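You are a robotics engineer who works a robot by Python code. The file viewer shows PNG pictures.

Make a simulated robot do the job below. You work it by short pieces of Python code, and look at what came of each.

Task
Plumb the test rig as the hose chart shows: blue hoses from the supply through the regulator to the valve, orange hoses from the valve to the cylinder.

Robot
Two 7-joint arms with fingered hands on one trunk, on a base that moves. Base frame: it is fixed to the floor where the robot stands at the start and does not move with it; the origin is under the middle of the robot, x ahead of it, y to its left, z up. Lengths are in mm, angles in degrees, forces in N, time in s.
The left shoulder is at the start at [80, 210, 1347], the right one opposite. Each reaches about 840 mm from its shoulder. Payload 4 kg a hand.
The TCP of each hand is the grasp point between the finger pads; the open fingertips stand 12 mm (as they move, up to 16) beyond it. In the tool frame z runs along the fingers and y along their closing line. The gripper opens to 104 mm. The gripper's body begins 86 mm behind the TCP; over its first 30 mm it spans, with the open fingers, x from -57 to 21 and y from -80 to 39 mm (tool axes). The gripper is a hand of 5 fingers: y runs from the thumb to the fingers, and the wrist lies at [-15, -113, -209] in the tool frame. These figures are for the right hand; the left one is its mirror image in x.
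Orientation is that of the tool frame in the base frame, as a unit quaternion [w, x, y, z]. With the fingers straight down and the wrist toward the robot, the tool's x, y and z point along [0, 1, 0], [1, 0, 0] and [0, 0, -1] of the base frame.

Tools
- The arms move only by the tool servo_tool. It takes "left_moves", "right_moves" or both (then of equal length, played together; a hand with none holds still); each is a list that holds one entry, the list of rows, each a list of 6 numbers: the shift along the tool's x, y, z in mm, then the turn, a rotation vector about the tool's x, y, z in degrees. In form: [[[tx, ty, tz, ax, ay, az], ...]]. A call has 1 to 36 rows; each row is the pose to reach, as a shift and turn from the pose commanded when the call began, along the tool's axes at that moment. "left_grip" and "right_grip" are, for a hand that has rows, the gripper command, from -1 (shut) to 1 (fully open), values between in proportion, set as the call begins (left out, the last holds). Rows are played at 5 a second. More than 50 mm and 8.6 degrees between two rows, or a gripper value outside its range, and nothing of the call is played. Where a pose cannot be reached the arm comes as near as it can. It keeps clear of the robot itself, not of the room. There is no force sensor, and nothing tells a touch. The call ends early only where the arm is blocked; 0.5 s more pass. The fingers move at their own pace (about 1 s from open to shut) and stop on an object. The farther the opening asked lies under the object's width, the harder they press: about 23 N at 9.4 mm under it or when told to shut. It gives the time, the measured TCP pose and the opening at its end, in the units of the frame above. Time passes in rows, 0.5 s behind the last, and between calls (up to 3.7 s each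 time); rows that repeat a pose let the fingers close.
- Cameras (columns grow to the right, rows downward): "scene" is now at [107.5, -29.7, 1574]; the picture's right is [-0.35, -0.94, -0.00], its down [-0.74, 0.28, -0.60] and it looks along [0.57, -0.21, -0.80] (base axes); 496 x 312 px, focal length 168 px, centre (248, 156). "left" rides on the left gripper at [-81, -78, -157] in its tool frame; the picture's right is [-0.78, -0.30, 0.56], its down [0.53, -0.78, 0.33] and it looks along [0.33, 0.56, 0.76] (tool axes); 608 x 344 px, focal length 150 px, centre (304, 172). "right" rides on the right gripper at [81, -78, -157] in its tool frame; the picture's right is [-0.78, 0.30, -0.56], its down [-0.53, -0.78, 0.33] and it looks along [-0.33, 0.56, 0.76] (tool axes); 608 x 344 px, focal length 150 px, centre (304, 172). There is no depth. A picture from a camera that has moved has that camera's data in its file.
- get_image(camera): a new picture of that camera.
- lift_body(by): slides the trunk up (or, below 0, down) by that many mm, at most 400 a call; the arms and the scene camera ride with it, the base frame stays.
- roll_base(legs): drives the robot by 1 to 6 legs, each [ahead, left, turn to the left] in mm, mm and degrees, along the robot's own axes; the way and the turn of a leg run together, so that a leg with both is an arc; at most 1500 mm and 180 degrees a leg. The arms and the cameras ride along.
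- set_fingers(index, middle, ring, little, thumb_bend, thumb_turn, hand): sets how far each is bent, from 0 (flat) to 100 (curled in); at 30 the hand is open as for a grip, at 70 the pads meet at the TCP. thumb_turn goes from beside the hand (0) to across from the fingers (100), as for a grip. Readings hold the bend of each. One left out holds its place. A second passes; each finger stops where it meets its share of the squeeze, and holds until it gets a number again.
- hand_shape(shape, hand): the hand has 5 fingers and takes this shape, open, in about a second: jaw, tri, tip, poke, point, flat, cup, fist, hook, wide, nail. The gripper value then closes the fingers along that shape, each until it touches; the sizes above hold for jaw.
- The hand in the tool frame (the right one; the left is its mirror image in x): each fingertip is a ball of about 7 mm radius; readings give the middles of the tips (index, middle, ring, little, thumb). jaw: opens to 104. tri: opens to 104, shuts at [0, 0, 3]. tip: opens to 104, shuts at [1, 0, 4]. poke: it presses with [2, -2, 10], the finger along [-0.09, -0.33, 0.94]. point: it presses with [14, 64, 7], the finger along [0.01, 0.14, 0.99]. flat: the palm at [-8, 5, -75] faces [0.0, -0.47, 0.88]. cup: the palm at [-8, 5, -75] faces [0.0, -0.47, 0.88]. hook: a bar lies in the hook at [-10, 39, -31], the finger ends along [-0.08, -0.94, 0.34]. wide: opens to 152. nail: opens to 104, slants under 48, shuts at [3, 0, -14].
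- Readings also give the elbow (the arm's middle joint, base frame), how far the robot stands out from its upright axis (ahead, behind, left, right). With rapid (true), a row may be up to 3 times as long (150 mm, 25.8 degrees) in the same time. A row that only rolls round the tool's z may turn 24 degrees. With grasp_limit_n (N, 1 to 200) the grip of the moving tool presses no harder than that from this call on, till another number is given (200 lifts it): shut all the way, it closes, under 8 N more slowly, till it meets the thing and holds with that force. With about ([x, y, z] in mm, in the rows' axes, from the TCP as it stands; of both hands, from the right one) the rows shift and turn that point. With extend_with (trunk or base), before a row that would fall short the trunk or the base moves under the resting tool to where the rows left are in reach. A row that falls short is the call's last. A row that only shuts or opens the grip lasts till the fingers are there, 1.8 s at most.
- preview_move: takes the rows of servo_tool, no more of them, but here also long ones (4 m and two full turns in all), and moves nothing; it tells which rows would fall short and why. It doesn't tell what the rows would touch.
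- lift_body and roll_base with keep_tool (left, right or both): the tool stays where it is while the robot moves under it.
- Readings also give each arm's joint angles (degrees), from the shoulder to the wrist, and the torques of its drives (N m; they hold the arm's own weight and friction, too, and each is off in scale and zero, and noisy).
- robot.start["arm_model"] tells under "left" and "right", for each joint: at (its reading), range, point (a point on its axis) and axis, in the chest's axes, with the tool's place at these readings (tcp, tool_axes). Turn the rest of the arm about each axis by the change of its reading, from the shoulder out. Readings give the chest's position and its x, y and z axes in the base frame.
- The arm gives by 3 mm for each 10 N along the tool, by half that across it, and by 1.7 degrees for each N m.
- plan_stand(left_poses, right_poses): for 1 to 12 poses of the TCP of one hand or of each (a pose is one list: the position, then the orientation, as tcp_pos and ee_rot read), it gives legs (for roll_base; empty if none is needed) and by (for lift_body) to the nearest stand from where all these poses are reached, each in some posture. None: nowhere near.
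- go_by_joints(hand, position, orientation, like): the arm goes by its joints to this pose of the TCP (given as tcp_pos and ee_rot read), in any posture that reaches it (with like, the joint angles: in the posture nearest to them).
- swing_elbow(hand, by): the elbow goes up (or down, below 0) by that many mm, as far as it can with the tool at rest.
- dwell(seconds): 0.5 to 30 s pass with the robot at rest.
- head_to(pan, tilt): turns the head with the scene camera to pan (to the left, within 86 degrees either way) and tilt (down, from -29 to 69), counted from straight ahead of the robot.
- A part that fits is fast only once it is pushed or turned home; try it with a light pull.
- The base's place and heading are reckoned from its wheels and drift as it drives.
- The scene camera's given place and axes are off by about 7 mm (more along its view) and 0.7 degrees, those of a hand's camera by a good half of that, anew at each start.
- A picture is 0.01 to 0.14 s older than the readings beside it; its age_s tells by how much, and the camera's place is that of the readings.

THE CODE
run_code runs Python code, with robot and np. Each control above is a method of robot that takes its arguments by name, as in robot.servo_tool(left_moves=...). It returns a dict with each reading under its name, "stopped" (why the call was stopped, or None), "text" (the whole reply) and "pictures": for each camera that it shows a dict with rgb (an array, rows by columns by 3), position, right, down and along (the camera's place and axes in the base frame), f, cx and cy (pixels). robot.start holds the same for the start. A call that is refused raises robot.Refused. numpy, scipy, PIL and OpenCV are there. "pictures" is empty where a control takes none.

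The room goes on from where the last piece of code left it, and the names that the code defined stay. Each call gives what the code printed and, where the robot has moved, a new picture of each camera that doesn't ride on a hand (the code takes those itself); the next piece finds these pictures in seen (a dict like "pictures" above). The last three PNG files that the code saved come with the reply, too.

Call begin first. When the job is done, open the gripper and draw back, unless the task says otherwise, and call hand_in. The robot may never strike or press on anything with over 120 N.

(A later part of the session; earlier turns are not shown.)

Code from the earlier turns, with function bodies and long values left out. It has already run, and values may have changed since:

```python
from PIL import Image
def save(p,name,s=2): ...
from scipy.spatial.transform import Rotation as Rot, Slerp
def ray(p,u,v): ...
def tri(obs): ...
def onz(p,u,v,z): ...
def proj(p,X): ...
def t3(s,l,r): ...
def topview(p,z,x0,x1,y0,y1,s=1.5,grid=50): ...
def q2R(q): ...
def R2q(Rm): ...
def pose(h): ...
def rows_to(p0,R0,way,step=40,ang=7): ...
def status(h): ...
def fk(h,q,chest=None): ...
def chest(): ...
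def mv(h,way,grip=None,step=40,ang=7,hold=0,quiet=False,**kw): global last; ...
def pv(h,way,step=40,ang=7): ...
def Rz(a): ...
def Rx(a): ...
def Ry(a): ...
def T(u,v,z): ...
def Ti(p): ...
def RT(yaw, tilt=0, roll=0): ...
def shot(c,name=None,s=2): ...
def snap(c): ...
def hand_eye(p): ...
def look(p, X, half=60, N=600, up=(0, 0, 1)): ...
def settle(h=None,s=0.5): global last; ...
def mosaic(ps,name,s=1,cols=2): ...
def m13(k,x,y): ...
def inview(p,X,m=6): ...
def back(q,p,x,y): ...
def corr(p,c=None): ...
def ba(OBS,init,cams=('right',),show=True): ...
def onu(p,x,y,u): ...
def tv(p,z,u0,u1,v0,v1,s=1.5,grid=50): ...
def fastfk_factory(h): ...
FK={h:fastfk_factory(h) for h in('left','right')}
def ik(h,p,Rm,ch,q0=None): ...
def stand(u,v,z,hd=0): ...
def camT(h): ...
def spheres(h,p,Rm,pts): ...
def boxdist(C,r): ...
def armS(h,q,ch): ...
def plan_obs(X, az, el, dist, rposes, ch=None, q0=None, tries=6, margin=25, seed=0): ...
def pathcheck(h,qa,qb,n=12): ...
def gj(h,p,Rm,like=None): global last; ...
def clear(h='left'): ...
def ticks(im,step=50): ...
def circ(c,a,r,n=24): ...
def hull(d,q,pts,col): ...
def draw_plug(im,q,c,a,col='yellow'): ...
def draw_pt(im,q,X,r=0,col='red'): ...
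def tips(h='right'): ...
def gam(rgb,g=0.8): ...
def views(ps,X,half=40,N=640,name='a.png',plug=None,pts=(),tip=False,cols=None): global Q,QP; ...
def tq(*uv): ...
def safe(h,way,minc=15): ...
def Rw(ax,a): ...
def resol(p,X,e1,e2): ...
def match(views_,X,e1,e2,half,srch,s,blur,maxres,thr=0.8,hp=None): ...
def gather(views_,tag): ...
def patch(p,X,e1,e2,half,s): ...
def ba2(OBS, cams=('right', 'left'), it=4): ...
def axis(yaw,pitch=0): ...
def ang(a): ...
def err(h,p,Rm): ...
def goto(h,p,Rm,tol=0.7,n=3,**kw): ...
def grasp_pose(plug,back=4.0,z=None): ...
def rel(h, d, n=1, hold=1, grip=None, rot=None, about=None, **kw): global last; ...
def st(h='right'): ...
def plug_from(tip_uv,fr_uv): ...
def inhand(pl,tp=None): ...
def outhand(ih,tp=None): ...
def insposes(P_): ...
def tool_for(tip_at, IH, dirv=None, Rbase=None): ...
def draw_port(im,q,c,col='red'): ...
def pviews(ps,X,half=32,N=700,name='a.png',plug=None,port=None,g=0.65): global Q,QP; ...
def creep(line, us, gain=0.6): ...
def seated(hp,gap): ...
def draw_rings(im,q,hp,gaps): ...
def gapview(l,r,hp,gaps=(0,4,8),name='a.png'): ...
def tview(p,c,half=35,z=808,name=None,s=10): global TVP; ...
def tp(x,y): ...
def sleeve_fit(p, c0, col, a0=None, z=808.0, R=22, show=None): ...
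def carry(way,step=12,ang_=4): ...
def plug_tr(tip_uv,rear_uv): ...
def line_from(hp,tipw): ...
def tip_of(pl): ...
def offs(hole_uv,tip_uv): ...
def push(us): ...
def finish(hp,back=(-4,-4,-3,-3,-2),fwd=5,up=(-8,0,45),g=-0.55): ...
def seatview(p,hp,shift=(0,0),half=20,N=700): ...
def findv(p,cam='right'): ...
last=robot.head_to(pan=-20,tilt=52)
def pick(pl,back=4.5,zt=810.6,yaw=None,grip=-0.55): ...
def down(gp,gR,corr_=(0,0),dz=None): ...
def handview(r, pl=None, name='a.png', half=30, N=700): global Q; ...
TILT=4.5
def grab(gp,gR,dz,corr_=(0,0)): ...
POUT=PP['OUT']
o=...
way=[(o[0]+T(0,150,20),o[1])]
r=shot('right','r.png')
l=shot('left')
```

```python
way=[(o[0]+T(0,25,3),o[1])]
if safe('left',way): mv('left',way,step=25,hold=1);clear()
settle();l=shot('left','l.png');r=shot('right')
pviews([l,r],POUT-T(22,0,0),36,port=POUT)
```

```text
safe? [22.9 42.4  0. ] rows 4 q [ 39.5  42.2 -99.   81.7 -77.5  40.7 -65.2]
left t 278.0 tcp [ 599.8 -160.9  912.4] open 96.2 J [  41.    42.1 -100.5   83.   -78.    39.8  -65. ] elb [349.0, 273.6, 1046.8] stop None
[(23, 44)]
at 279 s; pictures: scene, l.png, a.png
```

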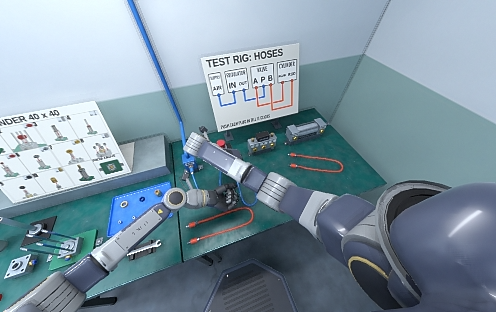

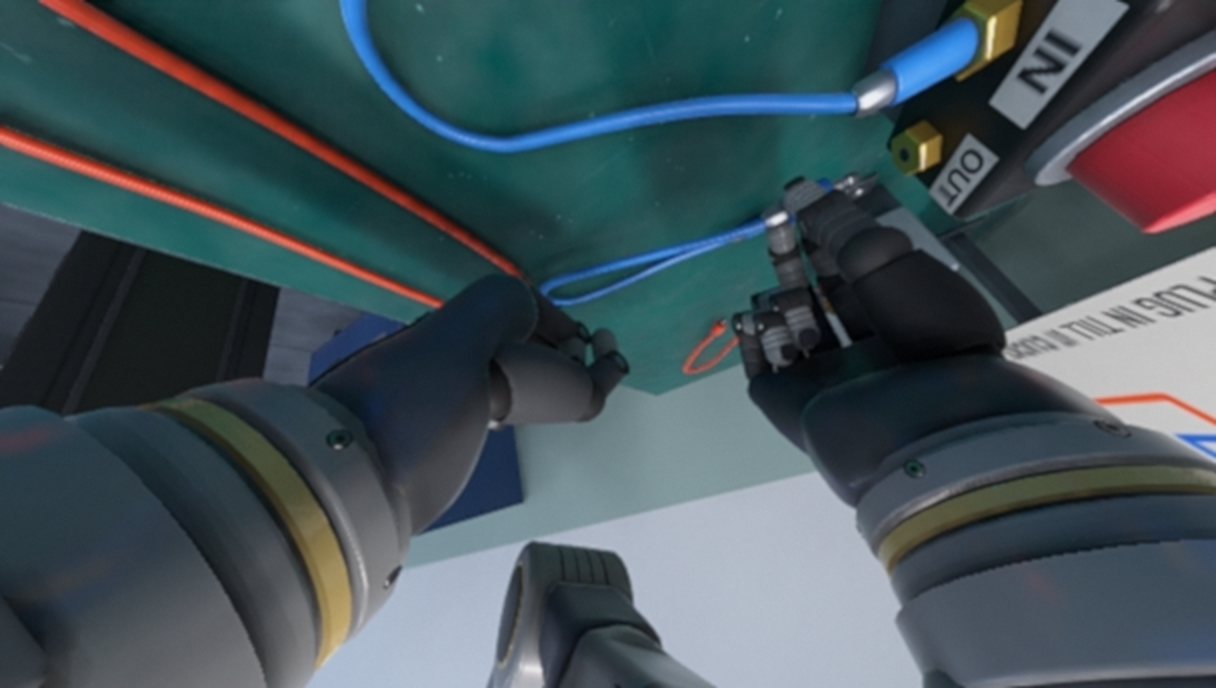

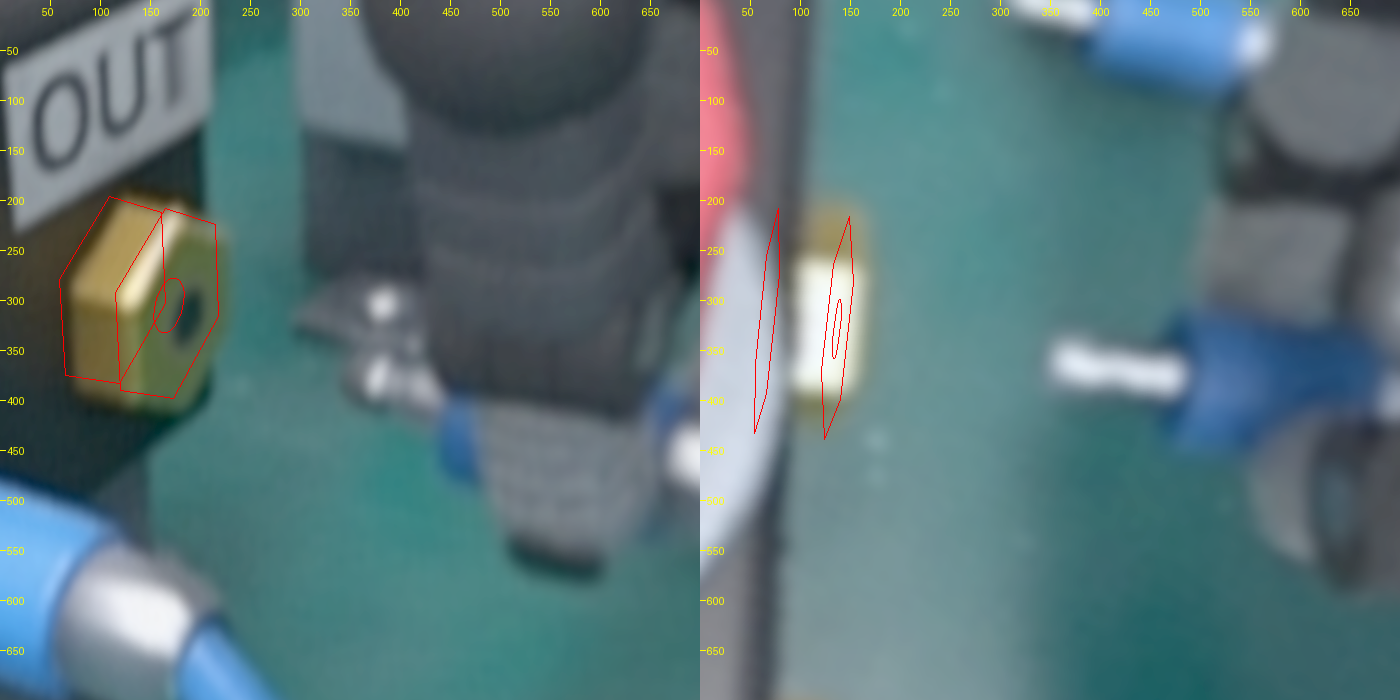

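```python
hp,e=tq((185,317),(160,318));print('hole',Ti(hp),e)
pl=plug_tr([(342,368),(347,358)],[(685,465),(690,395)])
IH=inhand(pl);print(IH[0],IH[1]*100);print('offset',Ti(hp-tip_of(pl)))
pviews([l,r],POUT-T(28,0,0),38,port=hp,plug=pl)
```

```text
hole [ 764.1 -245.9  860.7] [0.7, 0.7]
tip [ 744.2 -244.   860.1] [0.4, 0.4] rear [ 706.2 -243.4  859.8] [1.0, 1.0] len 38.1 ang (-0.9, 0.5)
[ 6.5 -1.4  3.6] [99.7 -3.9  6.6]
offset [19.9 -1.9  0.5]
at 279 s; pictures: a.png
```

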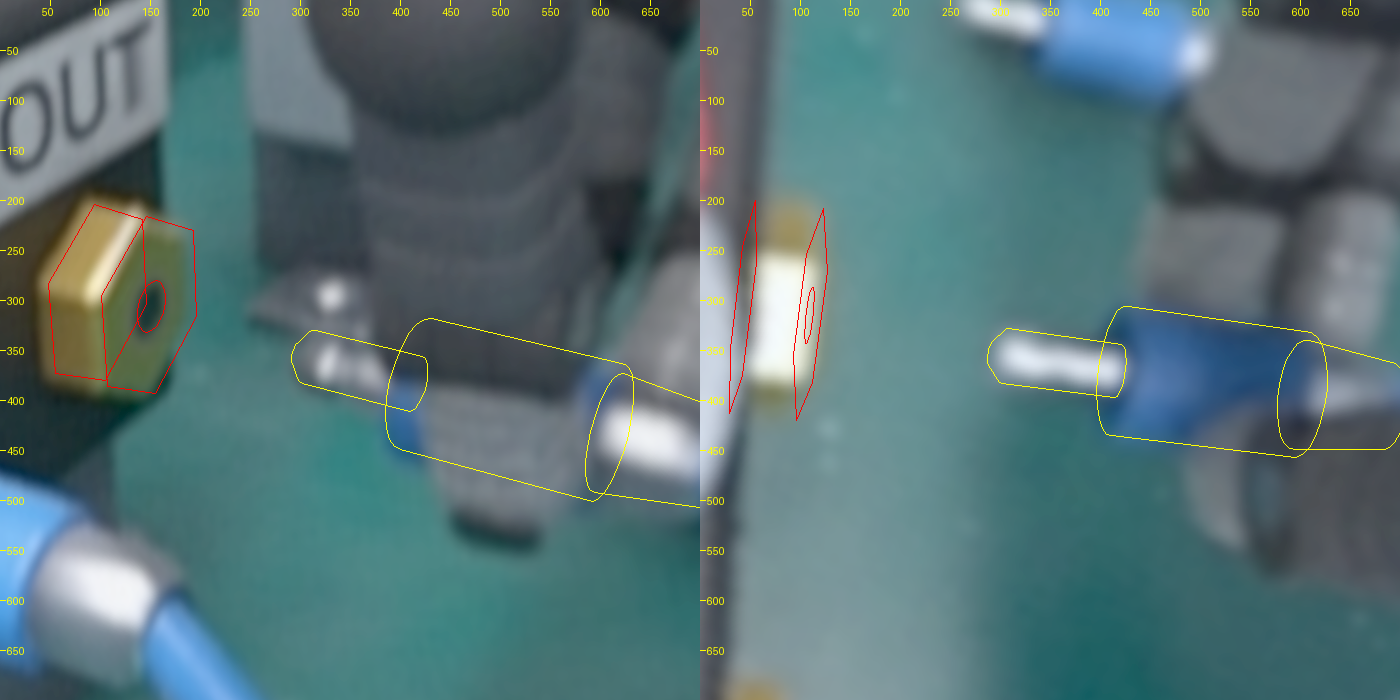

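```python
d=Ti(hp-tip_of(pl))
rel('right',(d[0]-4,d[1],d[2]+0.3),n=4);settle()
l=shot('left');r=shot('right')
pviews([l,r],hp-T(10,0,0),24)
```

```text
at 280 s; pictures: scene, a.png
```

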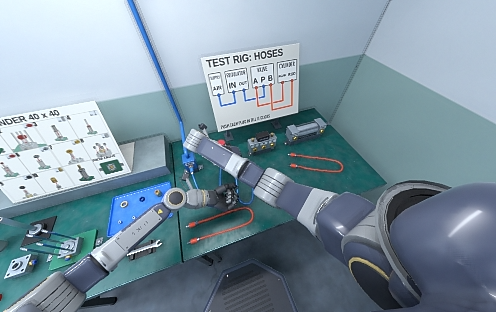

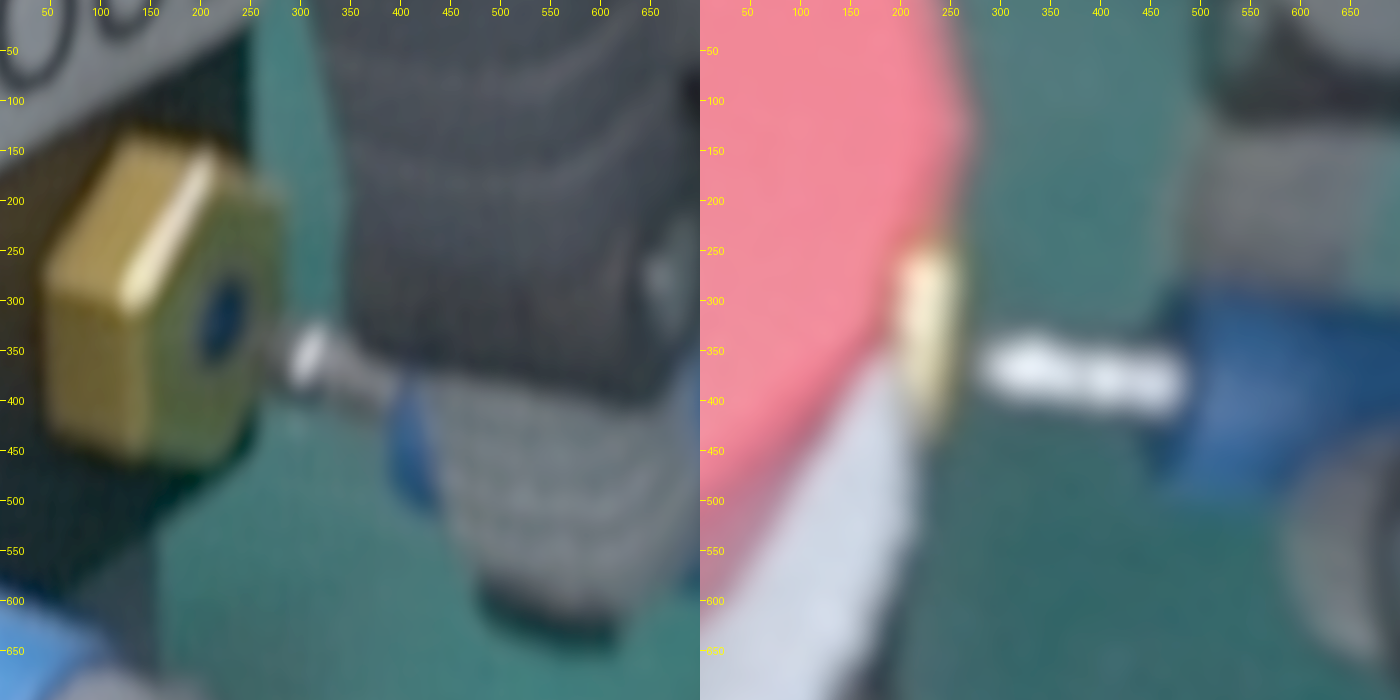

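```python
hp2,d=offs([(222,320),(238,323)],[(252,345),(275,362)])
push([(0.5,d[1],d[2])]);settle()
l=shot('left');r=shot('right')
pviews([l,r],hp-T(10,0,0),24)
```

```text
hole [ 763.1 -245.6  861.5] [1.2, 1.2] tip [ 760.  -243.7  860.9] [0.7, 0.7] offset [ 3.1 -1.9  0.6]
  [ 729.1 -247.9  864.1] 6.6 [ 0.4 11.3  0.6  4.9 -0.8 -0.4  0. ]
at 281 s; pictures: scene, a.png
```

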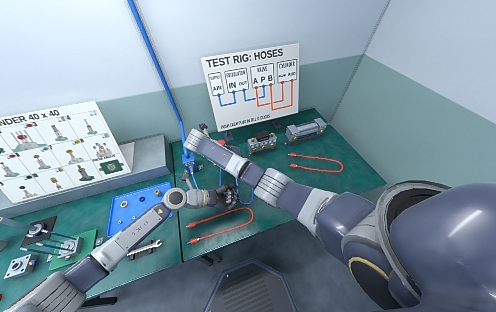

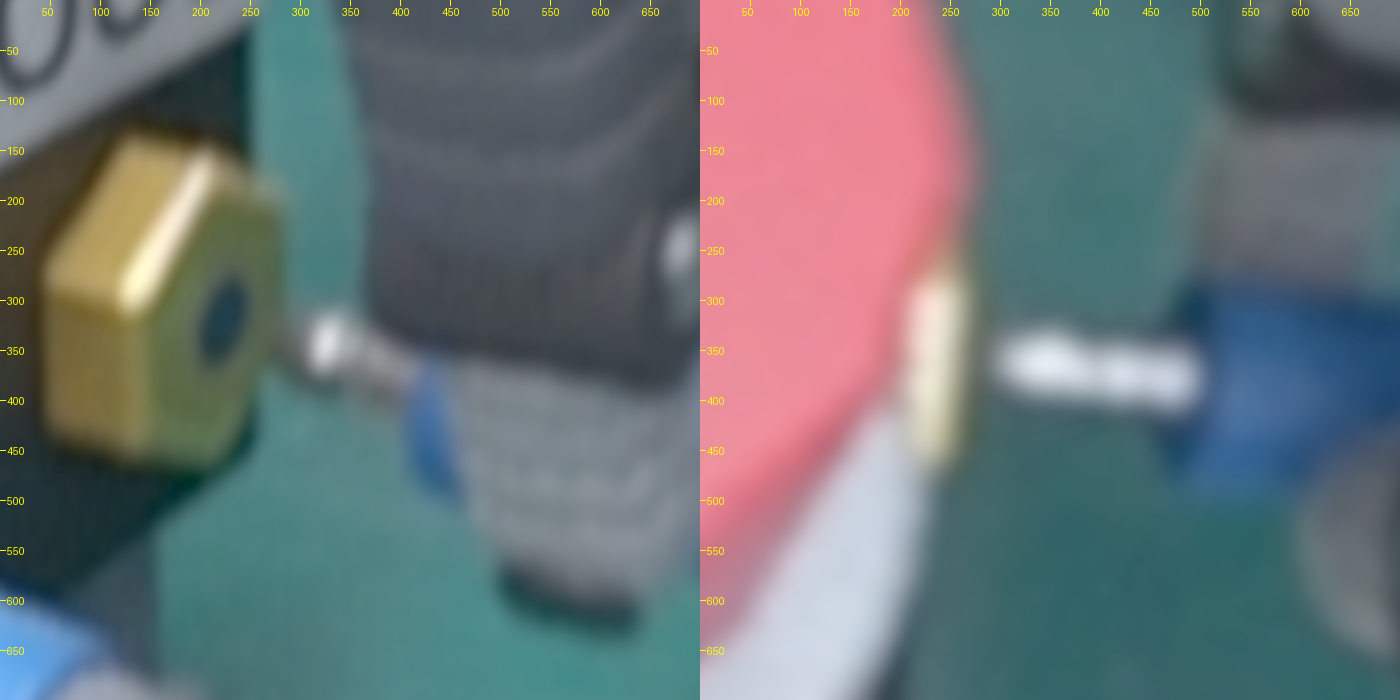

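```python
push([3,3,3,3,3]);l=shot('left');r=shot('right');gapview(l,r,hp2,name='b.png')
if last['right_joint torques'][5]<2.2:
    push([2.5,2.5,2,2,2]);settle()
l=shot('left');r=shot('right');gapview(l,r,hp2)
```

```text
[ 731.7 -245.8  864.1] 6.4 [ 0.4 11.5  0.5  4.7 -0.7 -0.4  0.1]
  [ 735.6 -246.8  865.3] 6.2 [ 0.  11.9  0.6  4.4 -0.7 -0.3  0.1]
  [ 736.7 -247.4  865.2] 6.2 [-0.1 12.9  0.7  4.6 -1.   0.3  0.2]
  [ 738.6 -248.4  866.1] 6.2 [ 0.3 13.6  0.7  4.9 -1.2  0.7  0.2]
  [ 740.8 -247.7  864. ] 6.2 [ 1.8 14.   0.5  4.8 -1.4  1.1  0.2]
  [ 741.9 -247.7  865.2] 6.8 [ 1.8 15.3  0.5  5.2 -1.9  1.9  0.4]
  [ 744.2 -247.3  864.3] 7.6 [ 1.9 16.1  0.4  5.7 -2.1  2.7  0.6]
  [ 744.7 -247.4  864.2] 7.7 [ 2.2 16.6  0.4  5.9 -2.4  3.3  0.6]
  [ 744.9 -248.9  864.4] 7.7 [ 2.3 17.3  0.2  6.3 -2.6  3.8  0.6]
  [ 745.2 -249.   864.4] 7.7 [ 2.3 18.1  0.1  6.7 -2.8  4.4  0.7]
at 287 s; pictures: scene, b.png, a.png
```

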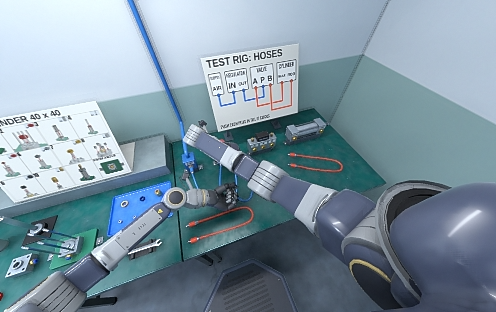

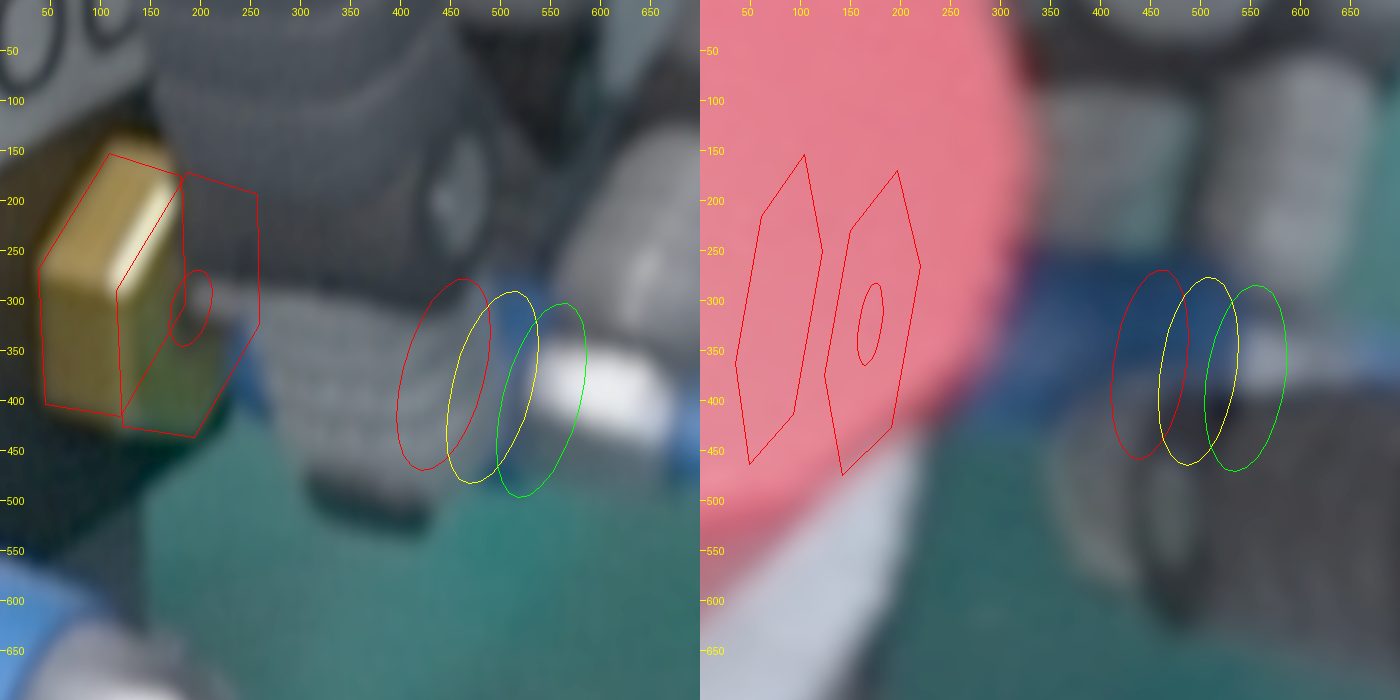

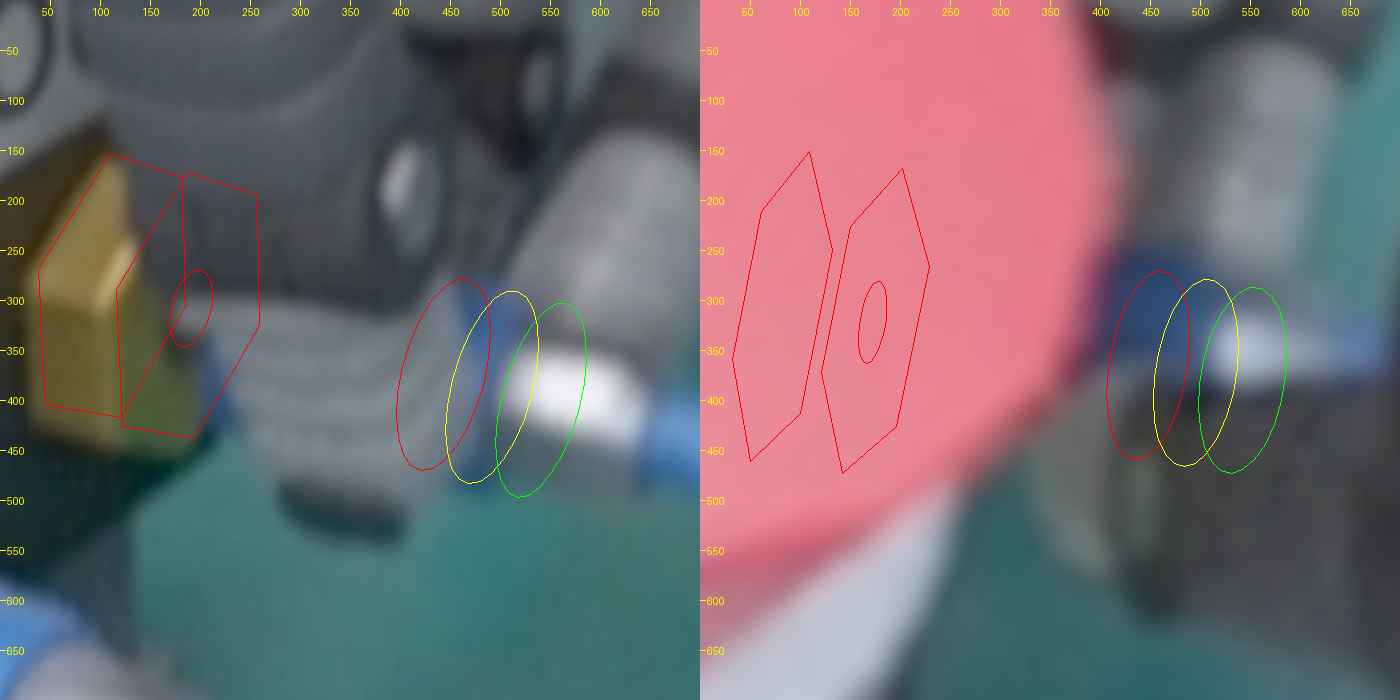

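```python
push([(-3,1,0),(0,1.2,0),(1.5,0,0),(1.5,0,0)]);settle()
l=shot('left');r=shot('right');gapview(l,r,hp2)
```

```text
[ 745.1 -248.5  864.3] 7.8 [ 0.2 17.   0.1  6.9 -2.2  3.9  0.6]
  [ 744.8 -248.7  864.3] 7.8 [-0.2 17.6  0.3  7.1 -2.   3.8  0.6]
  [ 745.  -248.7  864.5] 7.8 [-0.1 18.   0.2  7.4 -2.2  4.   0.5]
  [ 744.9 -248.1  865.3] 7.4 [ 1.  18.9  0.1  7.7 -2.6  4.5  0.6]
at 289 s; pictures: scene, a.png
```

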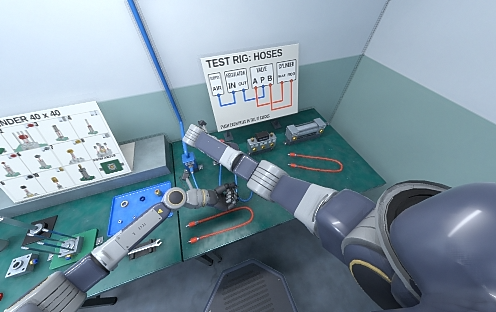

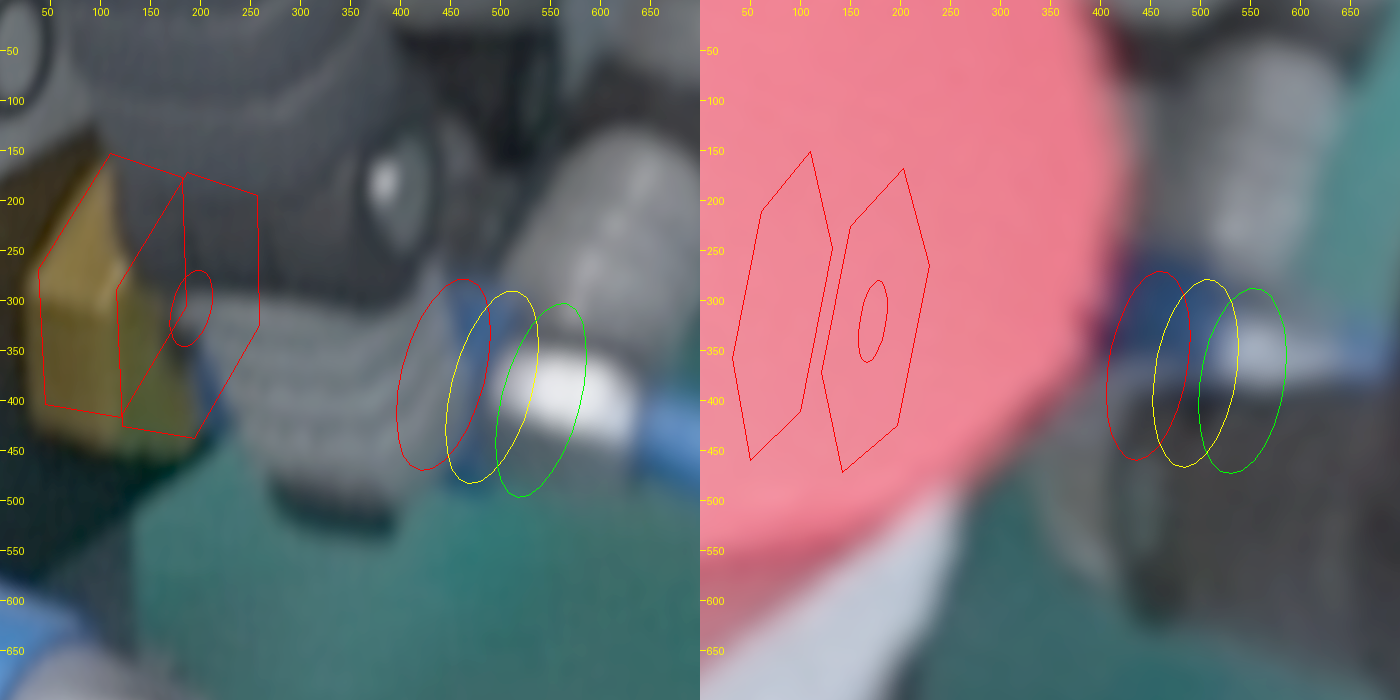

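```python
mosaic([Image.fromarray(gam(look(corr(l),T(765,-235,905),75,800)['rgb'],0.55)),Image.fromarray(gam(look(corr(r),T(770,-240,900),75,800,up=T(0,-1,0))['rgb'],0.65))],'a.png')
st();print(np.array(last['right_joint angles']))
def wrench(tq0,h='right'):
    q=np.array(last[h+'_joint angles']);c,Rc=chest();p,Rm,_=FK[h](q);J=np.zeros((6,7))
    for i in range(7):
        q2=q.copy();q2[i]+=0.01;p2,R2,_=FK[h](q2);k=1/np.radians(0.01)
        J[:3,i]=Ti(Rc@(p2-p))*k/1000;J[3:,i]=Ti(Rc@Rot.from_matrix(R2@Rm.T).as_rotvec())*k
    dt=np.array(last[h+'_joint torques'])-tq0;w=np.array([1/.6,1/.6,1/.3,1/.3,1/.1,1/.1,1/.04])
    F=np.linalg.lstsq(J[:3].T*w[:,None],dt*w,rcond=None)[0];W_=np.linalg.lstsq(J.T*w[:,None],dt*w,rcond=None)[0]
    print('F only',F,'resid',J[:3].T@F-dt,'| full',W_[:3],np.round(W_[3:]*10,1),'(dNm)');return F
TQ0=np.array([0.3,11.6,0.55,4.7,-0.72,-0.38,0.05]);wrench(TQ0)
```

```text
right t 289.3 [ 745.  -248.   865.3] x-axis (-3.6, 3.3) open 7.4 tips [[7.8, 10.5, 3.1], [-9.0, 10.4, 2.3], [-3.4, -12.3, 1.9]] tq [1.15, 18.6, -0.03, 7.66, -2.66, 4.49, 0.67]
[ -14.9   55.8  -31.4   32.3   -6.7 -103.2  123.6]
F only [21.7  2.1 -2.9] resid [ 0.2  0.2  0.1 -0.   0.1 -0.   0.1] | full [21.4  2.2 -3. ] [-0.7 -1.   1.2] (dNm)
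at 289 s; pictures: a.png
```

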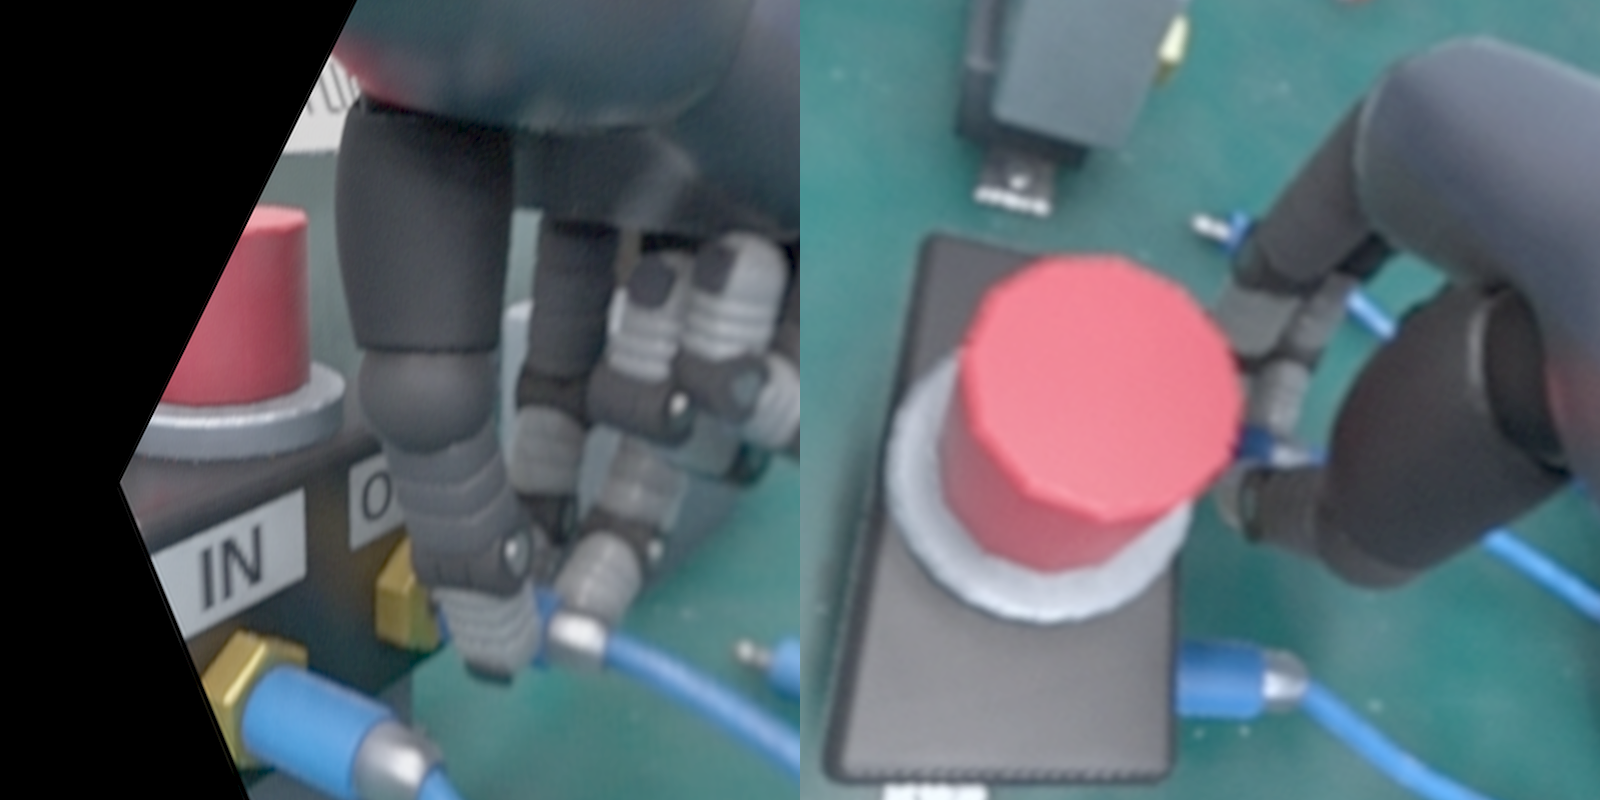

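```python
def force(tq0,h='right'):
    q=np.array(last[h+'_joint angles']);c,Rc=chest();p,Rm,_=FK[h](q);J=np.zeros((3,7))
    for i in range(7):
        q2=q.copy();q2[i]+=0.01;J[:,i]=Ti(Rc@(FK[h](q2)[0]-p))/np.radians(0.01)/1000
    dt=np.array(last[h+'_joint torques'])-tq0;w=np.array([1/.6,1/.6,1/.3,1/.3,1/.1,1/.1,1/.04])
    return np.linalg.lstsq(J.T*w[:,None],dt*w,rcond=None)[0]
def fpush(us,fmax=32,k=0.15):
    out=[]
    for du in us:
        F=force(TQ0)
        if du>0 and F[0]>fmax: print('force limit');break
        lat=np.clip(-k*F[1:],-0.6,0.6)
        rel('right',(du,lat[0],lat[1]),hold=0);F=force(TQ0);out.append(F[0])
        print(' ',du,Ti(pose('right')[0]),last['right_opening'],'F',F)
        if last['stopped']:break
    return out
fpush([1.5,1.5,1.5,1.5],fmax=29)
l=shot('left');r=shot('right');gapview(l,r,hp2)
```

```text
1.5 [ 745.4 -247.8  865.3] 7.4 F [23.   3.3 -3.2]
  1.5 [ 751.3 -246.3  866.3] 7.4 F [17.2  1.3 -4.5]
  1.5 [ 751.7 -246.3  866.3] 7.4 F [18.4  1.9 -4.2]
  1.5 [ 752.4 -247.5  867. ] 7.4 F [19.5 -0.2 -4.2]
at 291 s; pictures: scene, a.png
```

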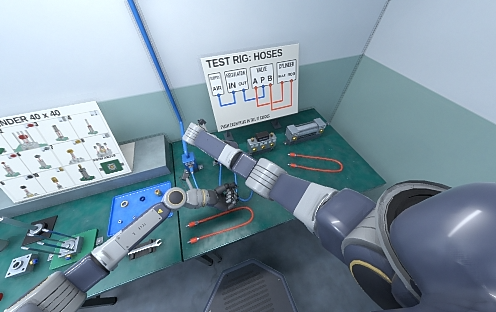

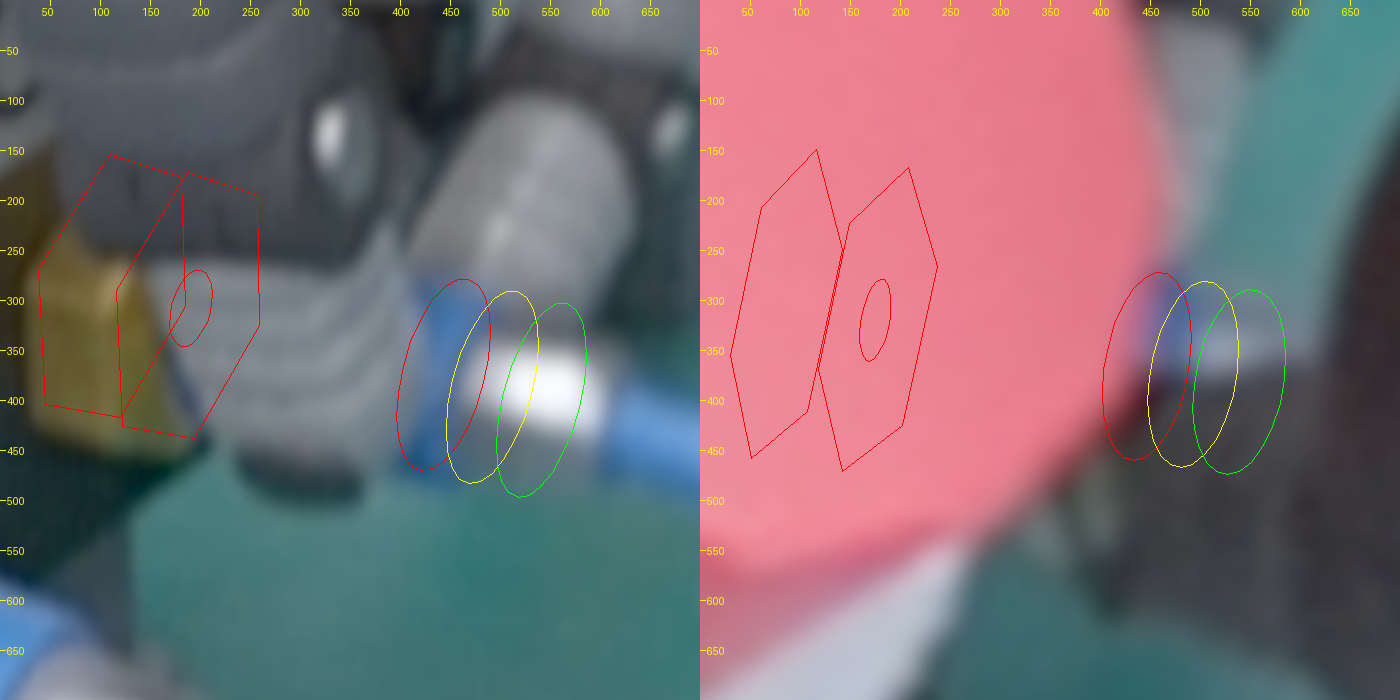

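```python
fpush([-4,-4,-3]);
print(force(TQ0))
l=shot('left');im0=seatview(l,hp2,(-14,14),half=24)
rel('right',(0,0,0),hold=2,grip=-0.6);rel('right',(-6,0,32),n=3);settle();st()
l=shot('left');mosaic([im0,seatview(l,hp2,(-14,14),half=24)],'a.png')
```

```text
-4 [ 752.3 -246.8  866.9] 7.4 F [11.6 -0.8 -1.2]
  -4 [ 750.5 -246.6  867.6] 7.6 F [ 5.  -0.   0.3]
  -3 [ 751.2 -247.6  867.5] 7.6 F [-0.7  0.3  0.5]
[-0.7  0.3  0.5]
right t 295.9 [ 742.9 -248.8  899.5] x-axis (-3.2, 4.4) open 20.3 tips [[8.0, 16.9, 4.0], [-9.2, 16.7, 3.6], [-0.1, -20.2, 2.8]] tq [0.03, 12.12, 0.6, 4.33, -0.7, -0.3, 0.04]
at 296 s; pictures: scene, a.png
```

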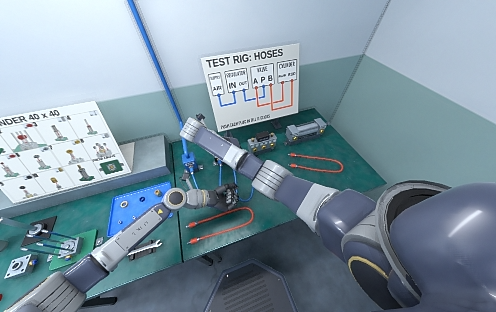

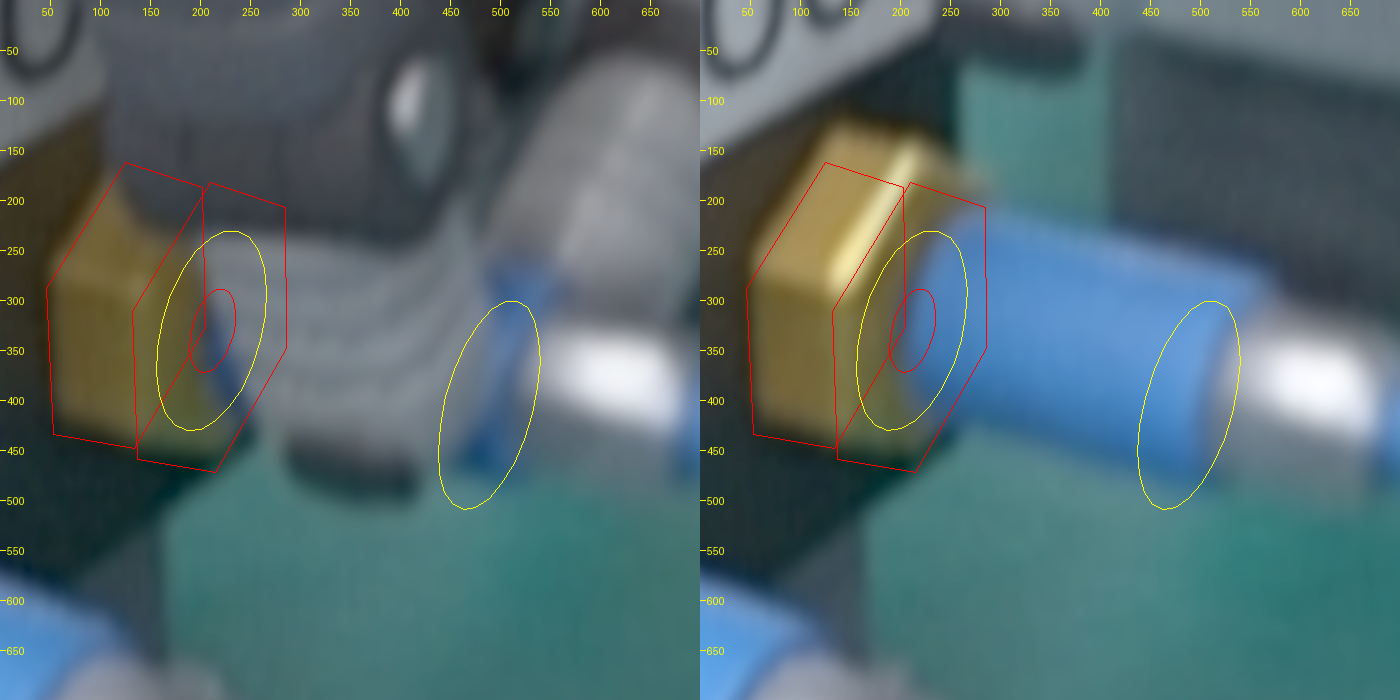

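```python
rel('right',(-25,0,8),n=2)
last=robot.hand_shape(shape='tip',hand='right')
rel('right',(0,0,0),hold=2,grip=-0.62);st();print(last['right_fingertips'])
goto('right',T(716.5,-246,880),RT(0,10),tol=1,n=2)
goto('right',T(716.5,-246,863),RT(0,10),tol=1,n=2,step=6);st()
l=shot('left');r=shot('right');pviews([l,r],hp2-T(30,0,0),40,plug=seated(hp2,3.8),port=hp2)
```

```text
right t 300.4 [ 719.9 -246.4  907.8] x-axis (-3.2, 4.4) open 18.8 tips [[-0.1, 14.1, 2.3], [-9.2, -4.0, -46.8], [-0.4, -15.9, 1.7]] tq [0.07, 11.29, 0.88, 4.37, -0.67, -0.32, 0.01]
[[-0.1, 14.1, 2.3], [-9.2, -4.0, -46.8], [-24.6, -7.5, -56.3], [-36.6, -8.4, -61.3], [-0.4, -15.9, 1.7]]
right at [ 717.6 -245.9  880.4] err [1.1 0.1 0.4] [-0.5 -0.1  0. ] it 2 open 20.2
right at [ 716.9 -246.   864.9] err [0.4 0.  1.9] [ 0.1 -0.1  0.1] it 2 open 20.2
right t 305.2 [ 716.9 -246.   864.9] x-axis (0.0, 10.1) open 20.2 tips [[-0.1, 16.0, 4.3], [-9.2, -4.0, -46.8], [-0.2, -18.1, 3.0]] tq [0.02, 10.44, 0.82, 4.47, -0.7, -0.27, 0.02]
at 305 s; pictures: scene, a.png
```

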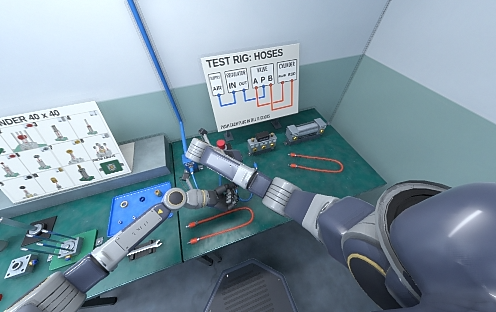

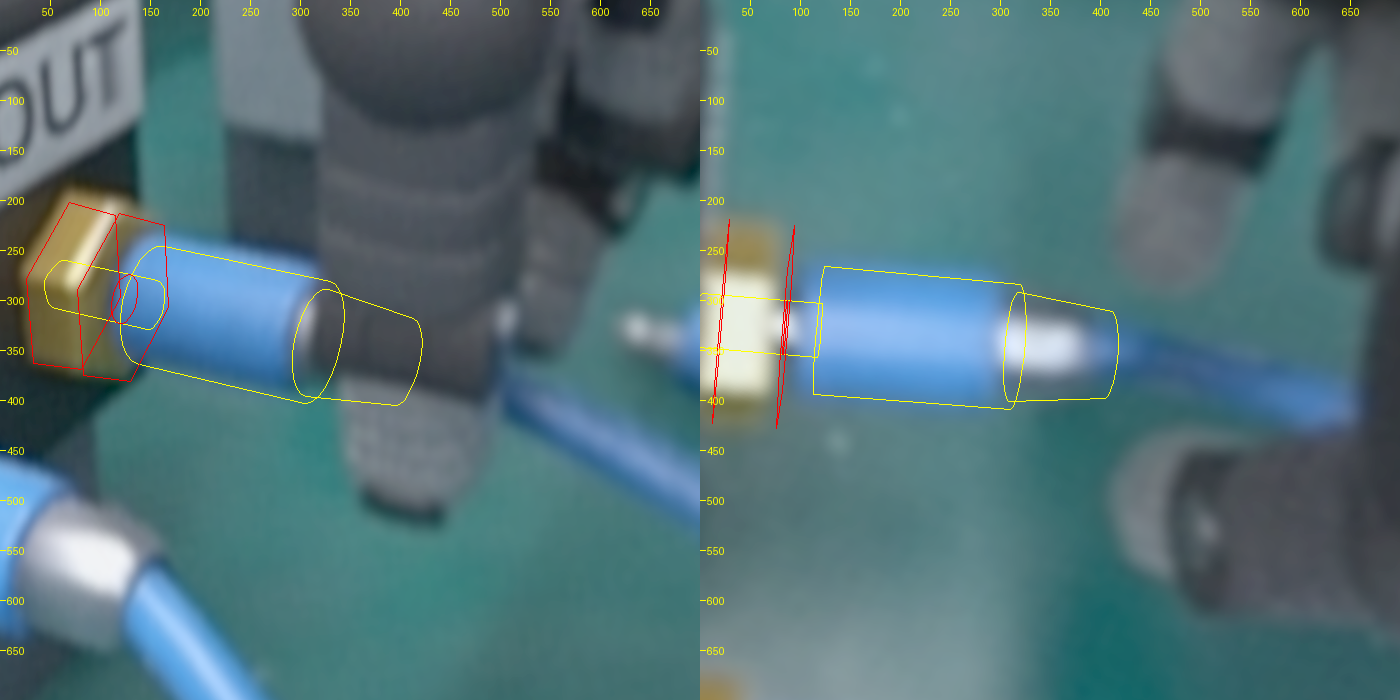

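```python
TQ0=np.array(last['right_joint torques'])+np.array([0.3,0.6,0,0.2,0,0,0])
rel('right',(0,0,0),hold=3,grip=-0.97,grasp_limit_n=200);st();print(force(TQ0))
fpush([2,2,2,2,2],fmax=28)
l=shot('left');r=shot('right');pviews([l,r],hp2-T(26,0,0),36,port=hp2)
```

```text
right t 307.1 [ 716.8 -246.2  865.2] x-axis (0.0, 10.1) open 0.0 tips [[1.7, 6.8, 4.6], [-9.0, -3.4, -52.9], [-0.3, -8.5, 4.1]] tq [-0.36, 9.92, 0.83, 4.31, -0.51, -0.11, -0.04]
[ 0.2  0.4 -1.9]
  2 [ 717.5 -246.4  863.3] 0.0 F [ 4.7 -0.  -3. ]
  2 [ 717.9 -246.6  863.6] 0.0 F [ 6.6 -0.6 -2.5]
  2 [ 718.7 -246.4  864.8] 0.0 F [ 7.8 -1.2 -1.8]
  2 [ 720.9 -245.3  863.6] 0.0 F [ 9.9 -0.4 -1.1]
  2 [ 722.  -245.2  863.4] 0.0 F [12.9 -0.7 -2.6]
at 311 s; pictures: scene, a.png
```

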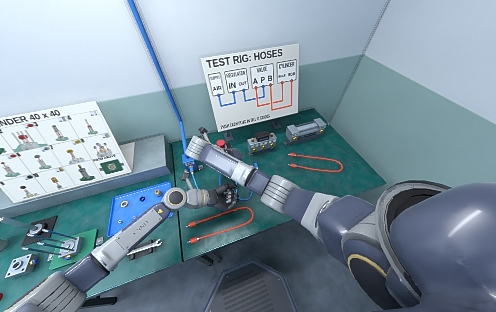

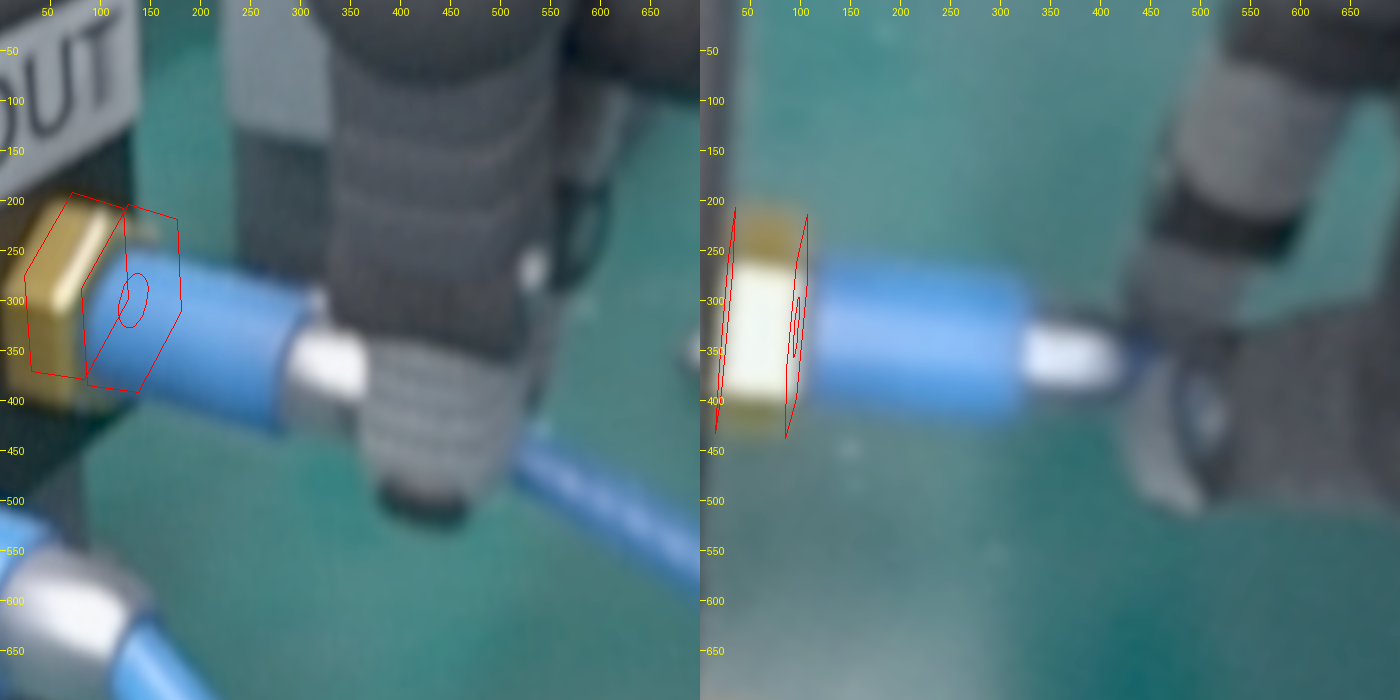

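```python
fpush([1.5,1.5,1.5,1.5],fmax=21)
l=shot('left');r=shot('right');pviews([l,r],hp2-T(18,0,0),28)
```

```text
1.5 [ 721.6 -245.9  864. ] 0.0 F [14.4 -1.1 -2.3]
  1.5 [ 721.9 -245.7  864.1] 0.0 F [16.2 -0.6 -2.3]
  1.5 [ 723.  -246.3  864.1] 0.0 F [19.1 -0.3 -2.9]
  1.5 [ 723.4 -246.3  864.5] 0.0 F [21.  -0.7 -2.5]
at 313 s; pictures: scene, a.png
```

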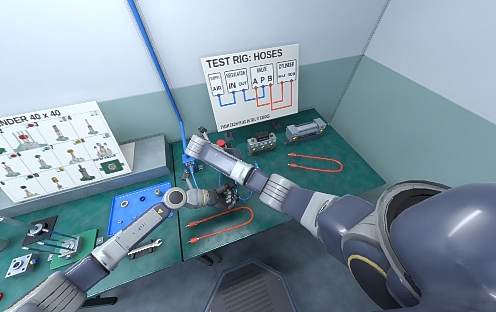

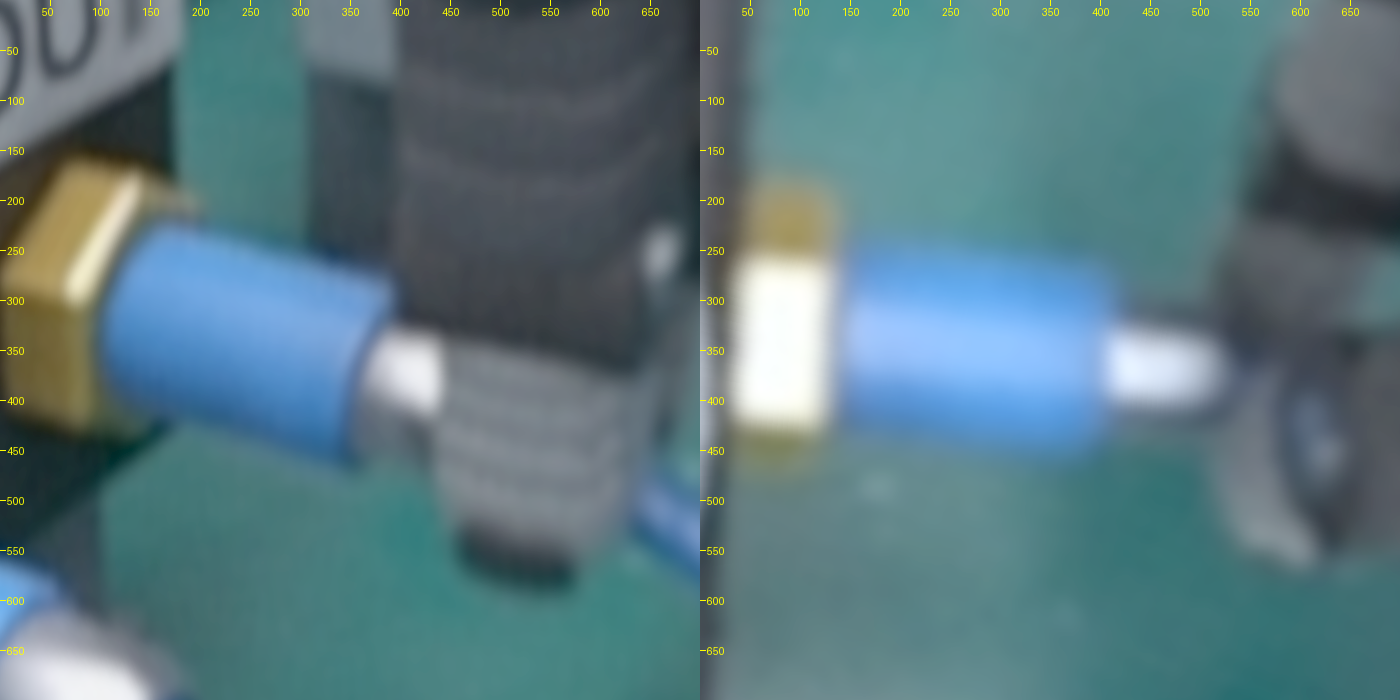

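```python
def seatrow(hp,N=500):
    l=shot('left');r=shot('right')
    return [Image.fromarray(gam(look(corr(l),hp-T(16,0,0),26,N)['rgb'],0.65)),ticks(Image.fromarray(gam(look(corr(r),hp-T(16,0,0),26,N,up=T(0,-1,0))['rgb'],0.8)))]
rows=seatrow(hp2)
fpush([-4,-4,-4]);rows+=seatrow(hp2)
for i in range(6):
    if force(TQ0)[0]<-11.5:break
    fpush([-2])
rows+=seatrow(hp2)
mosaic(rows[0::2]+rows[1::2],'a.png',1,3)
```

```text
-4 [ 722.4 -246.1  864.6] 0.0 F [16.2 -0.6 -1.1]
  -4 [ 721.7 -245.1  865.2] 0.0 F [11.   0.  -0.8]
  -4 [ 720.9 -245.3  866.4] 0.0 F [ 3.7 -0.4  0.3]
  -2 [ 718.3 -244.8  866.6] 0.0 F [1.5 0.1 0.4]
  -2 [ 718.9 -245.9  867.6] 0.0 F [-3.1 -0.3  0.9]
  -2 [ 718.7 -246.2  867.3] 0.0 F [-5.3 -0.5  0.6]
  -2 [ 717.  -246.3  868.2] 0.0 F [-7.6  0.1  0.3]
  -2 [ 714.8 -244.9  867.9] 0.0 F [-10.2   0.2   1.2]
  -2 [ 714.4 -246.1  869.2] 0.0 F [-10.6   0.4   1.1]
at 317 s; pictures: scene, a.png
```

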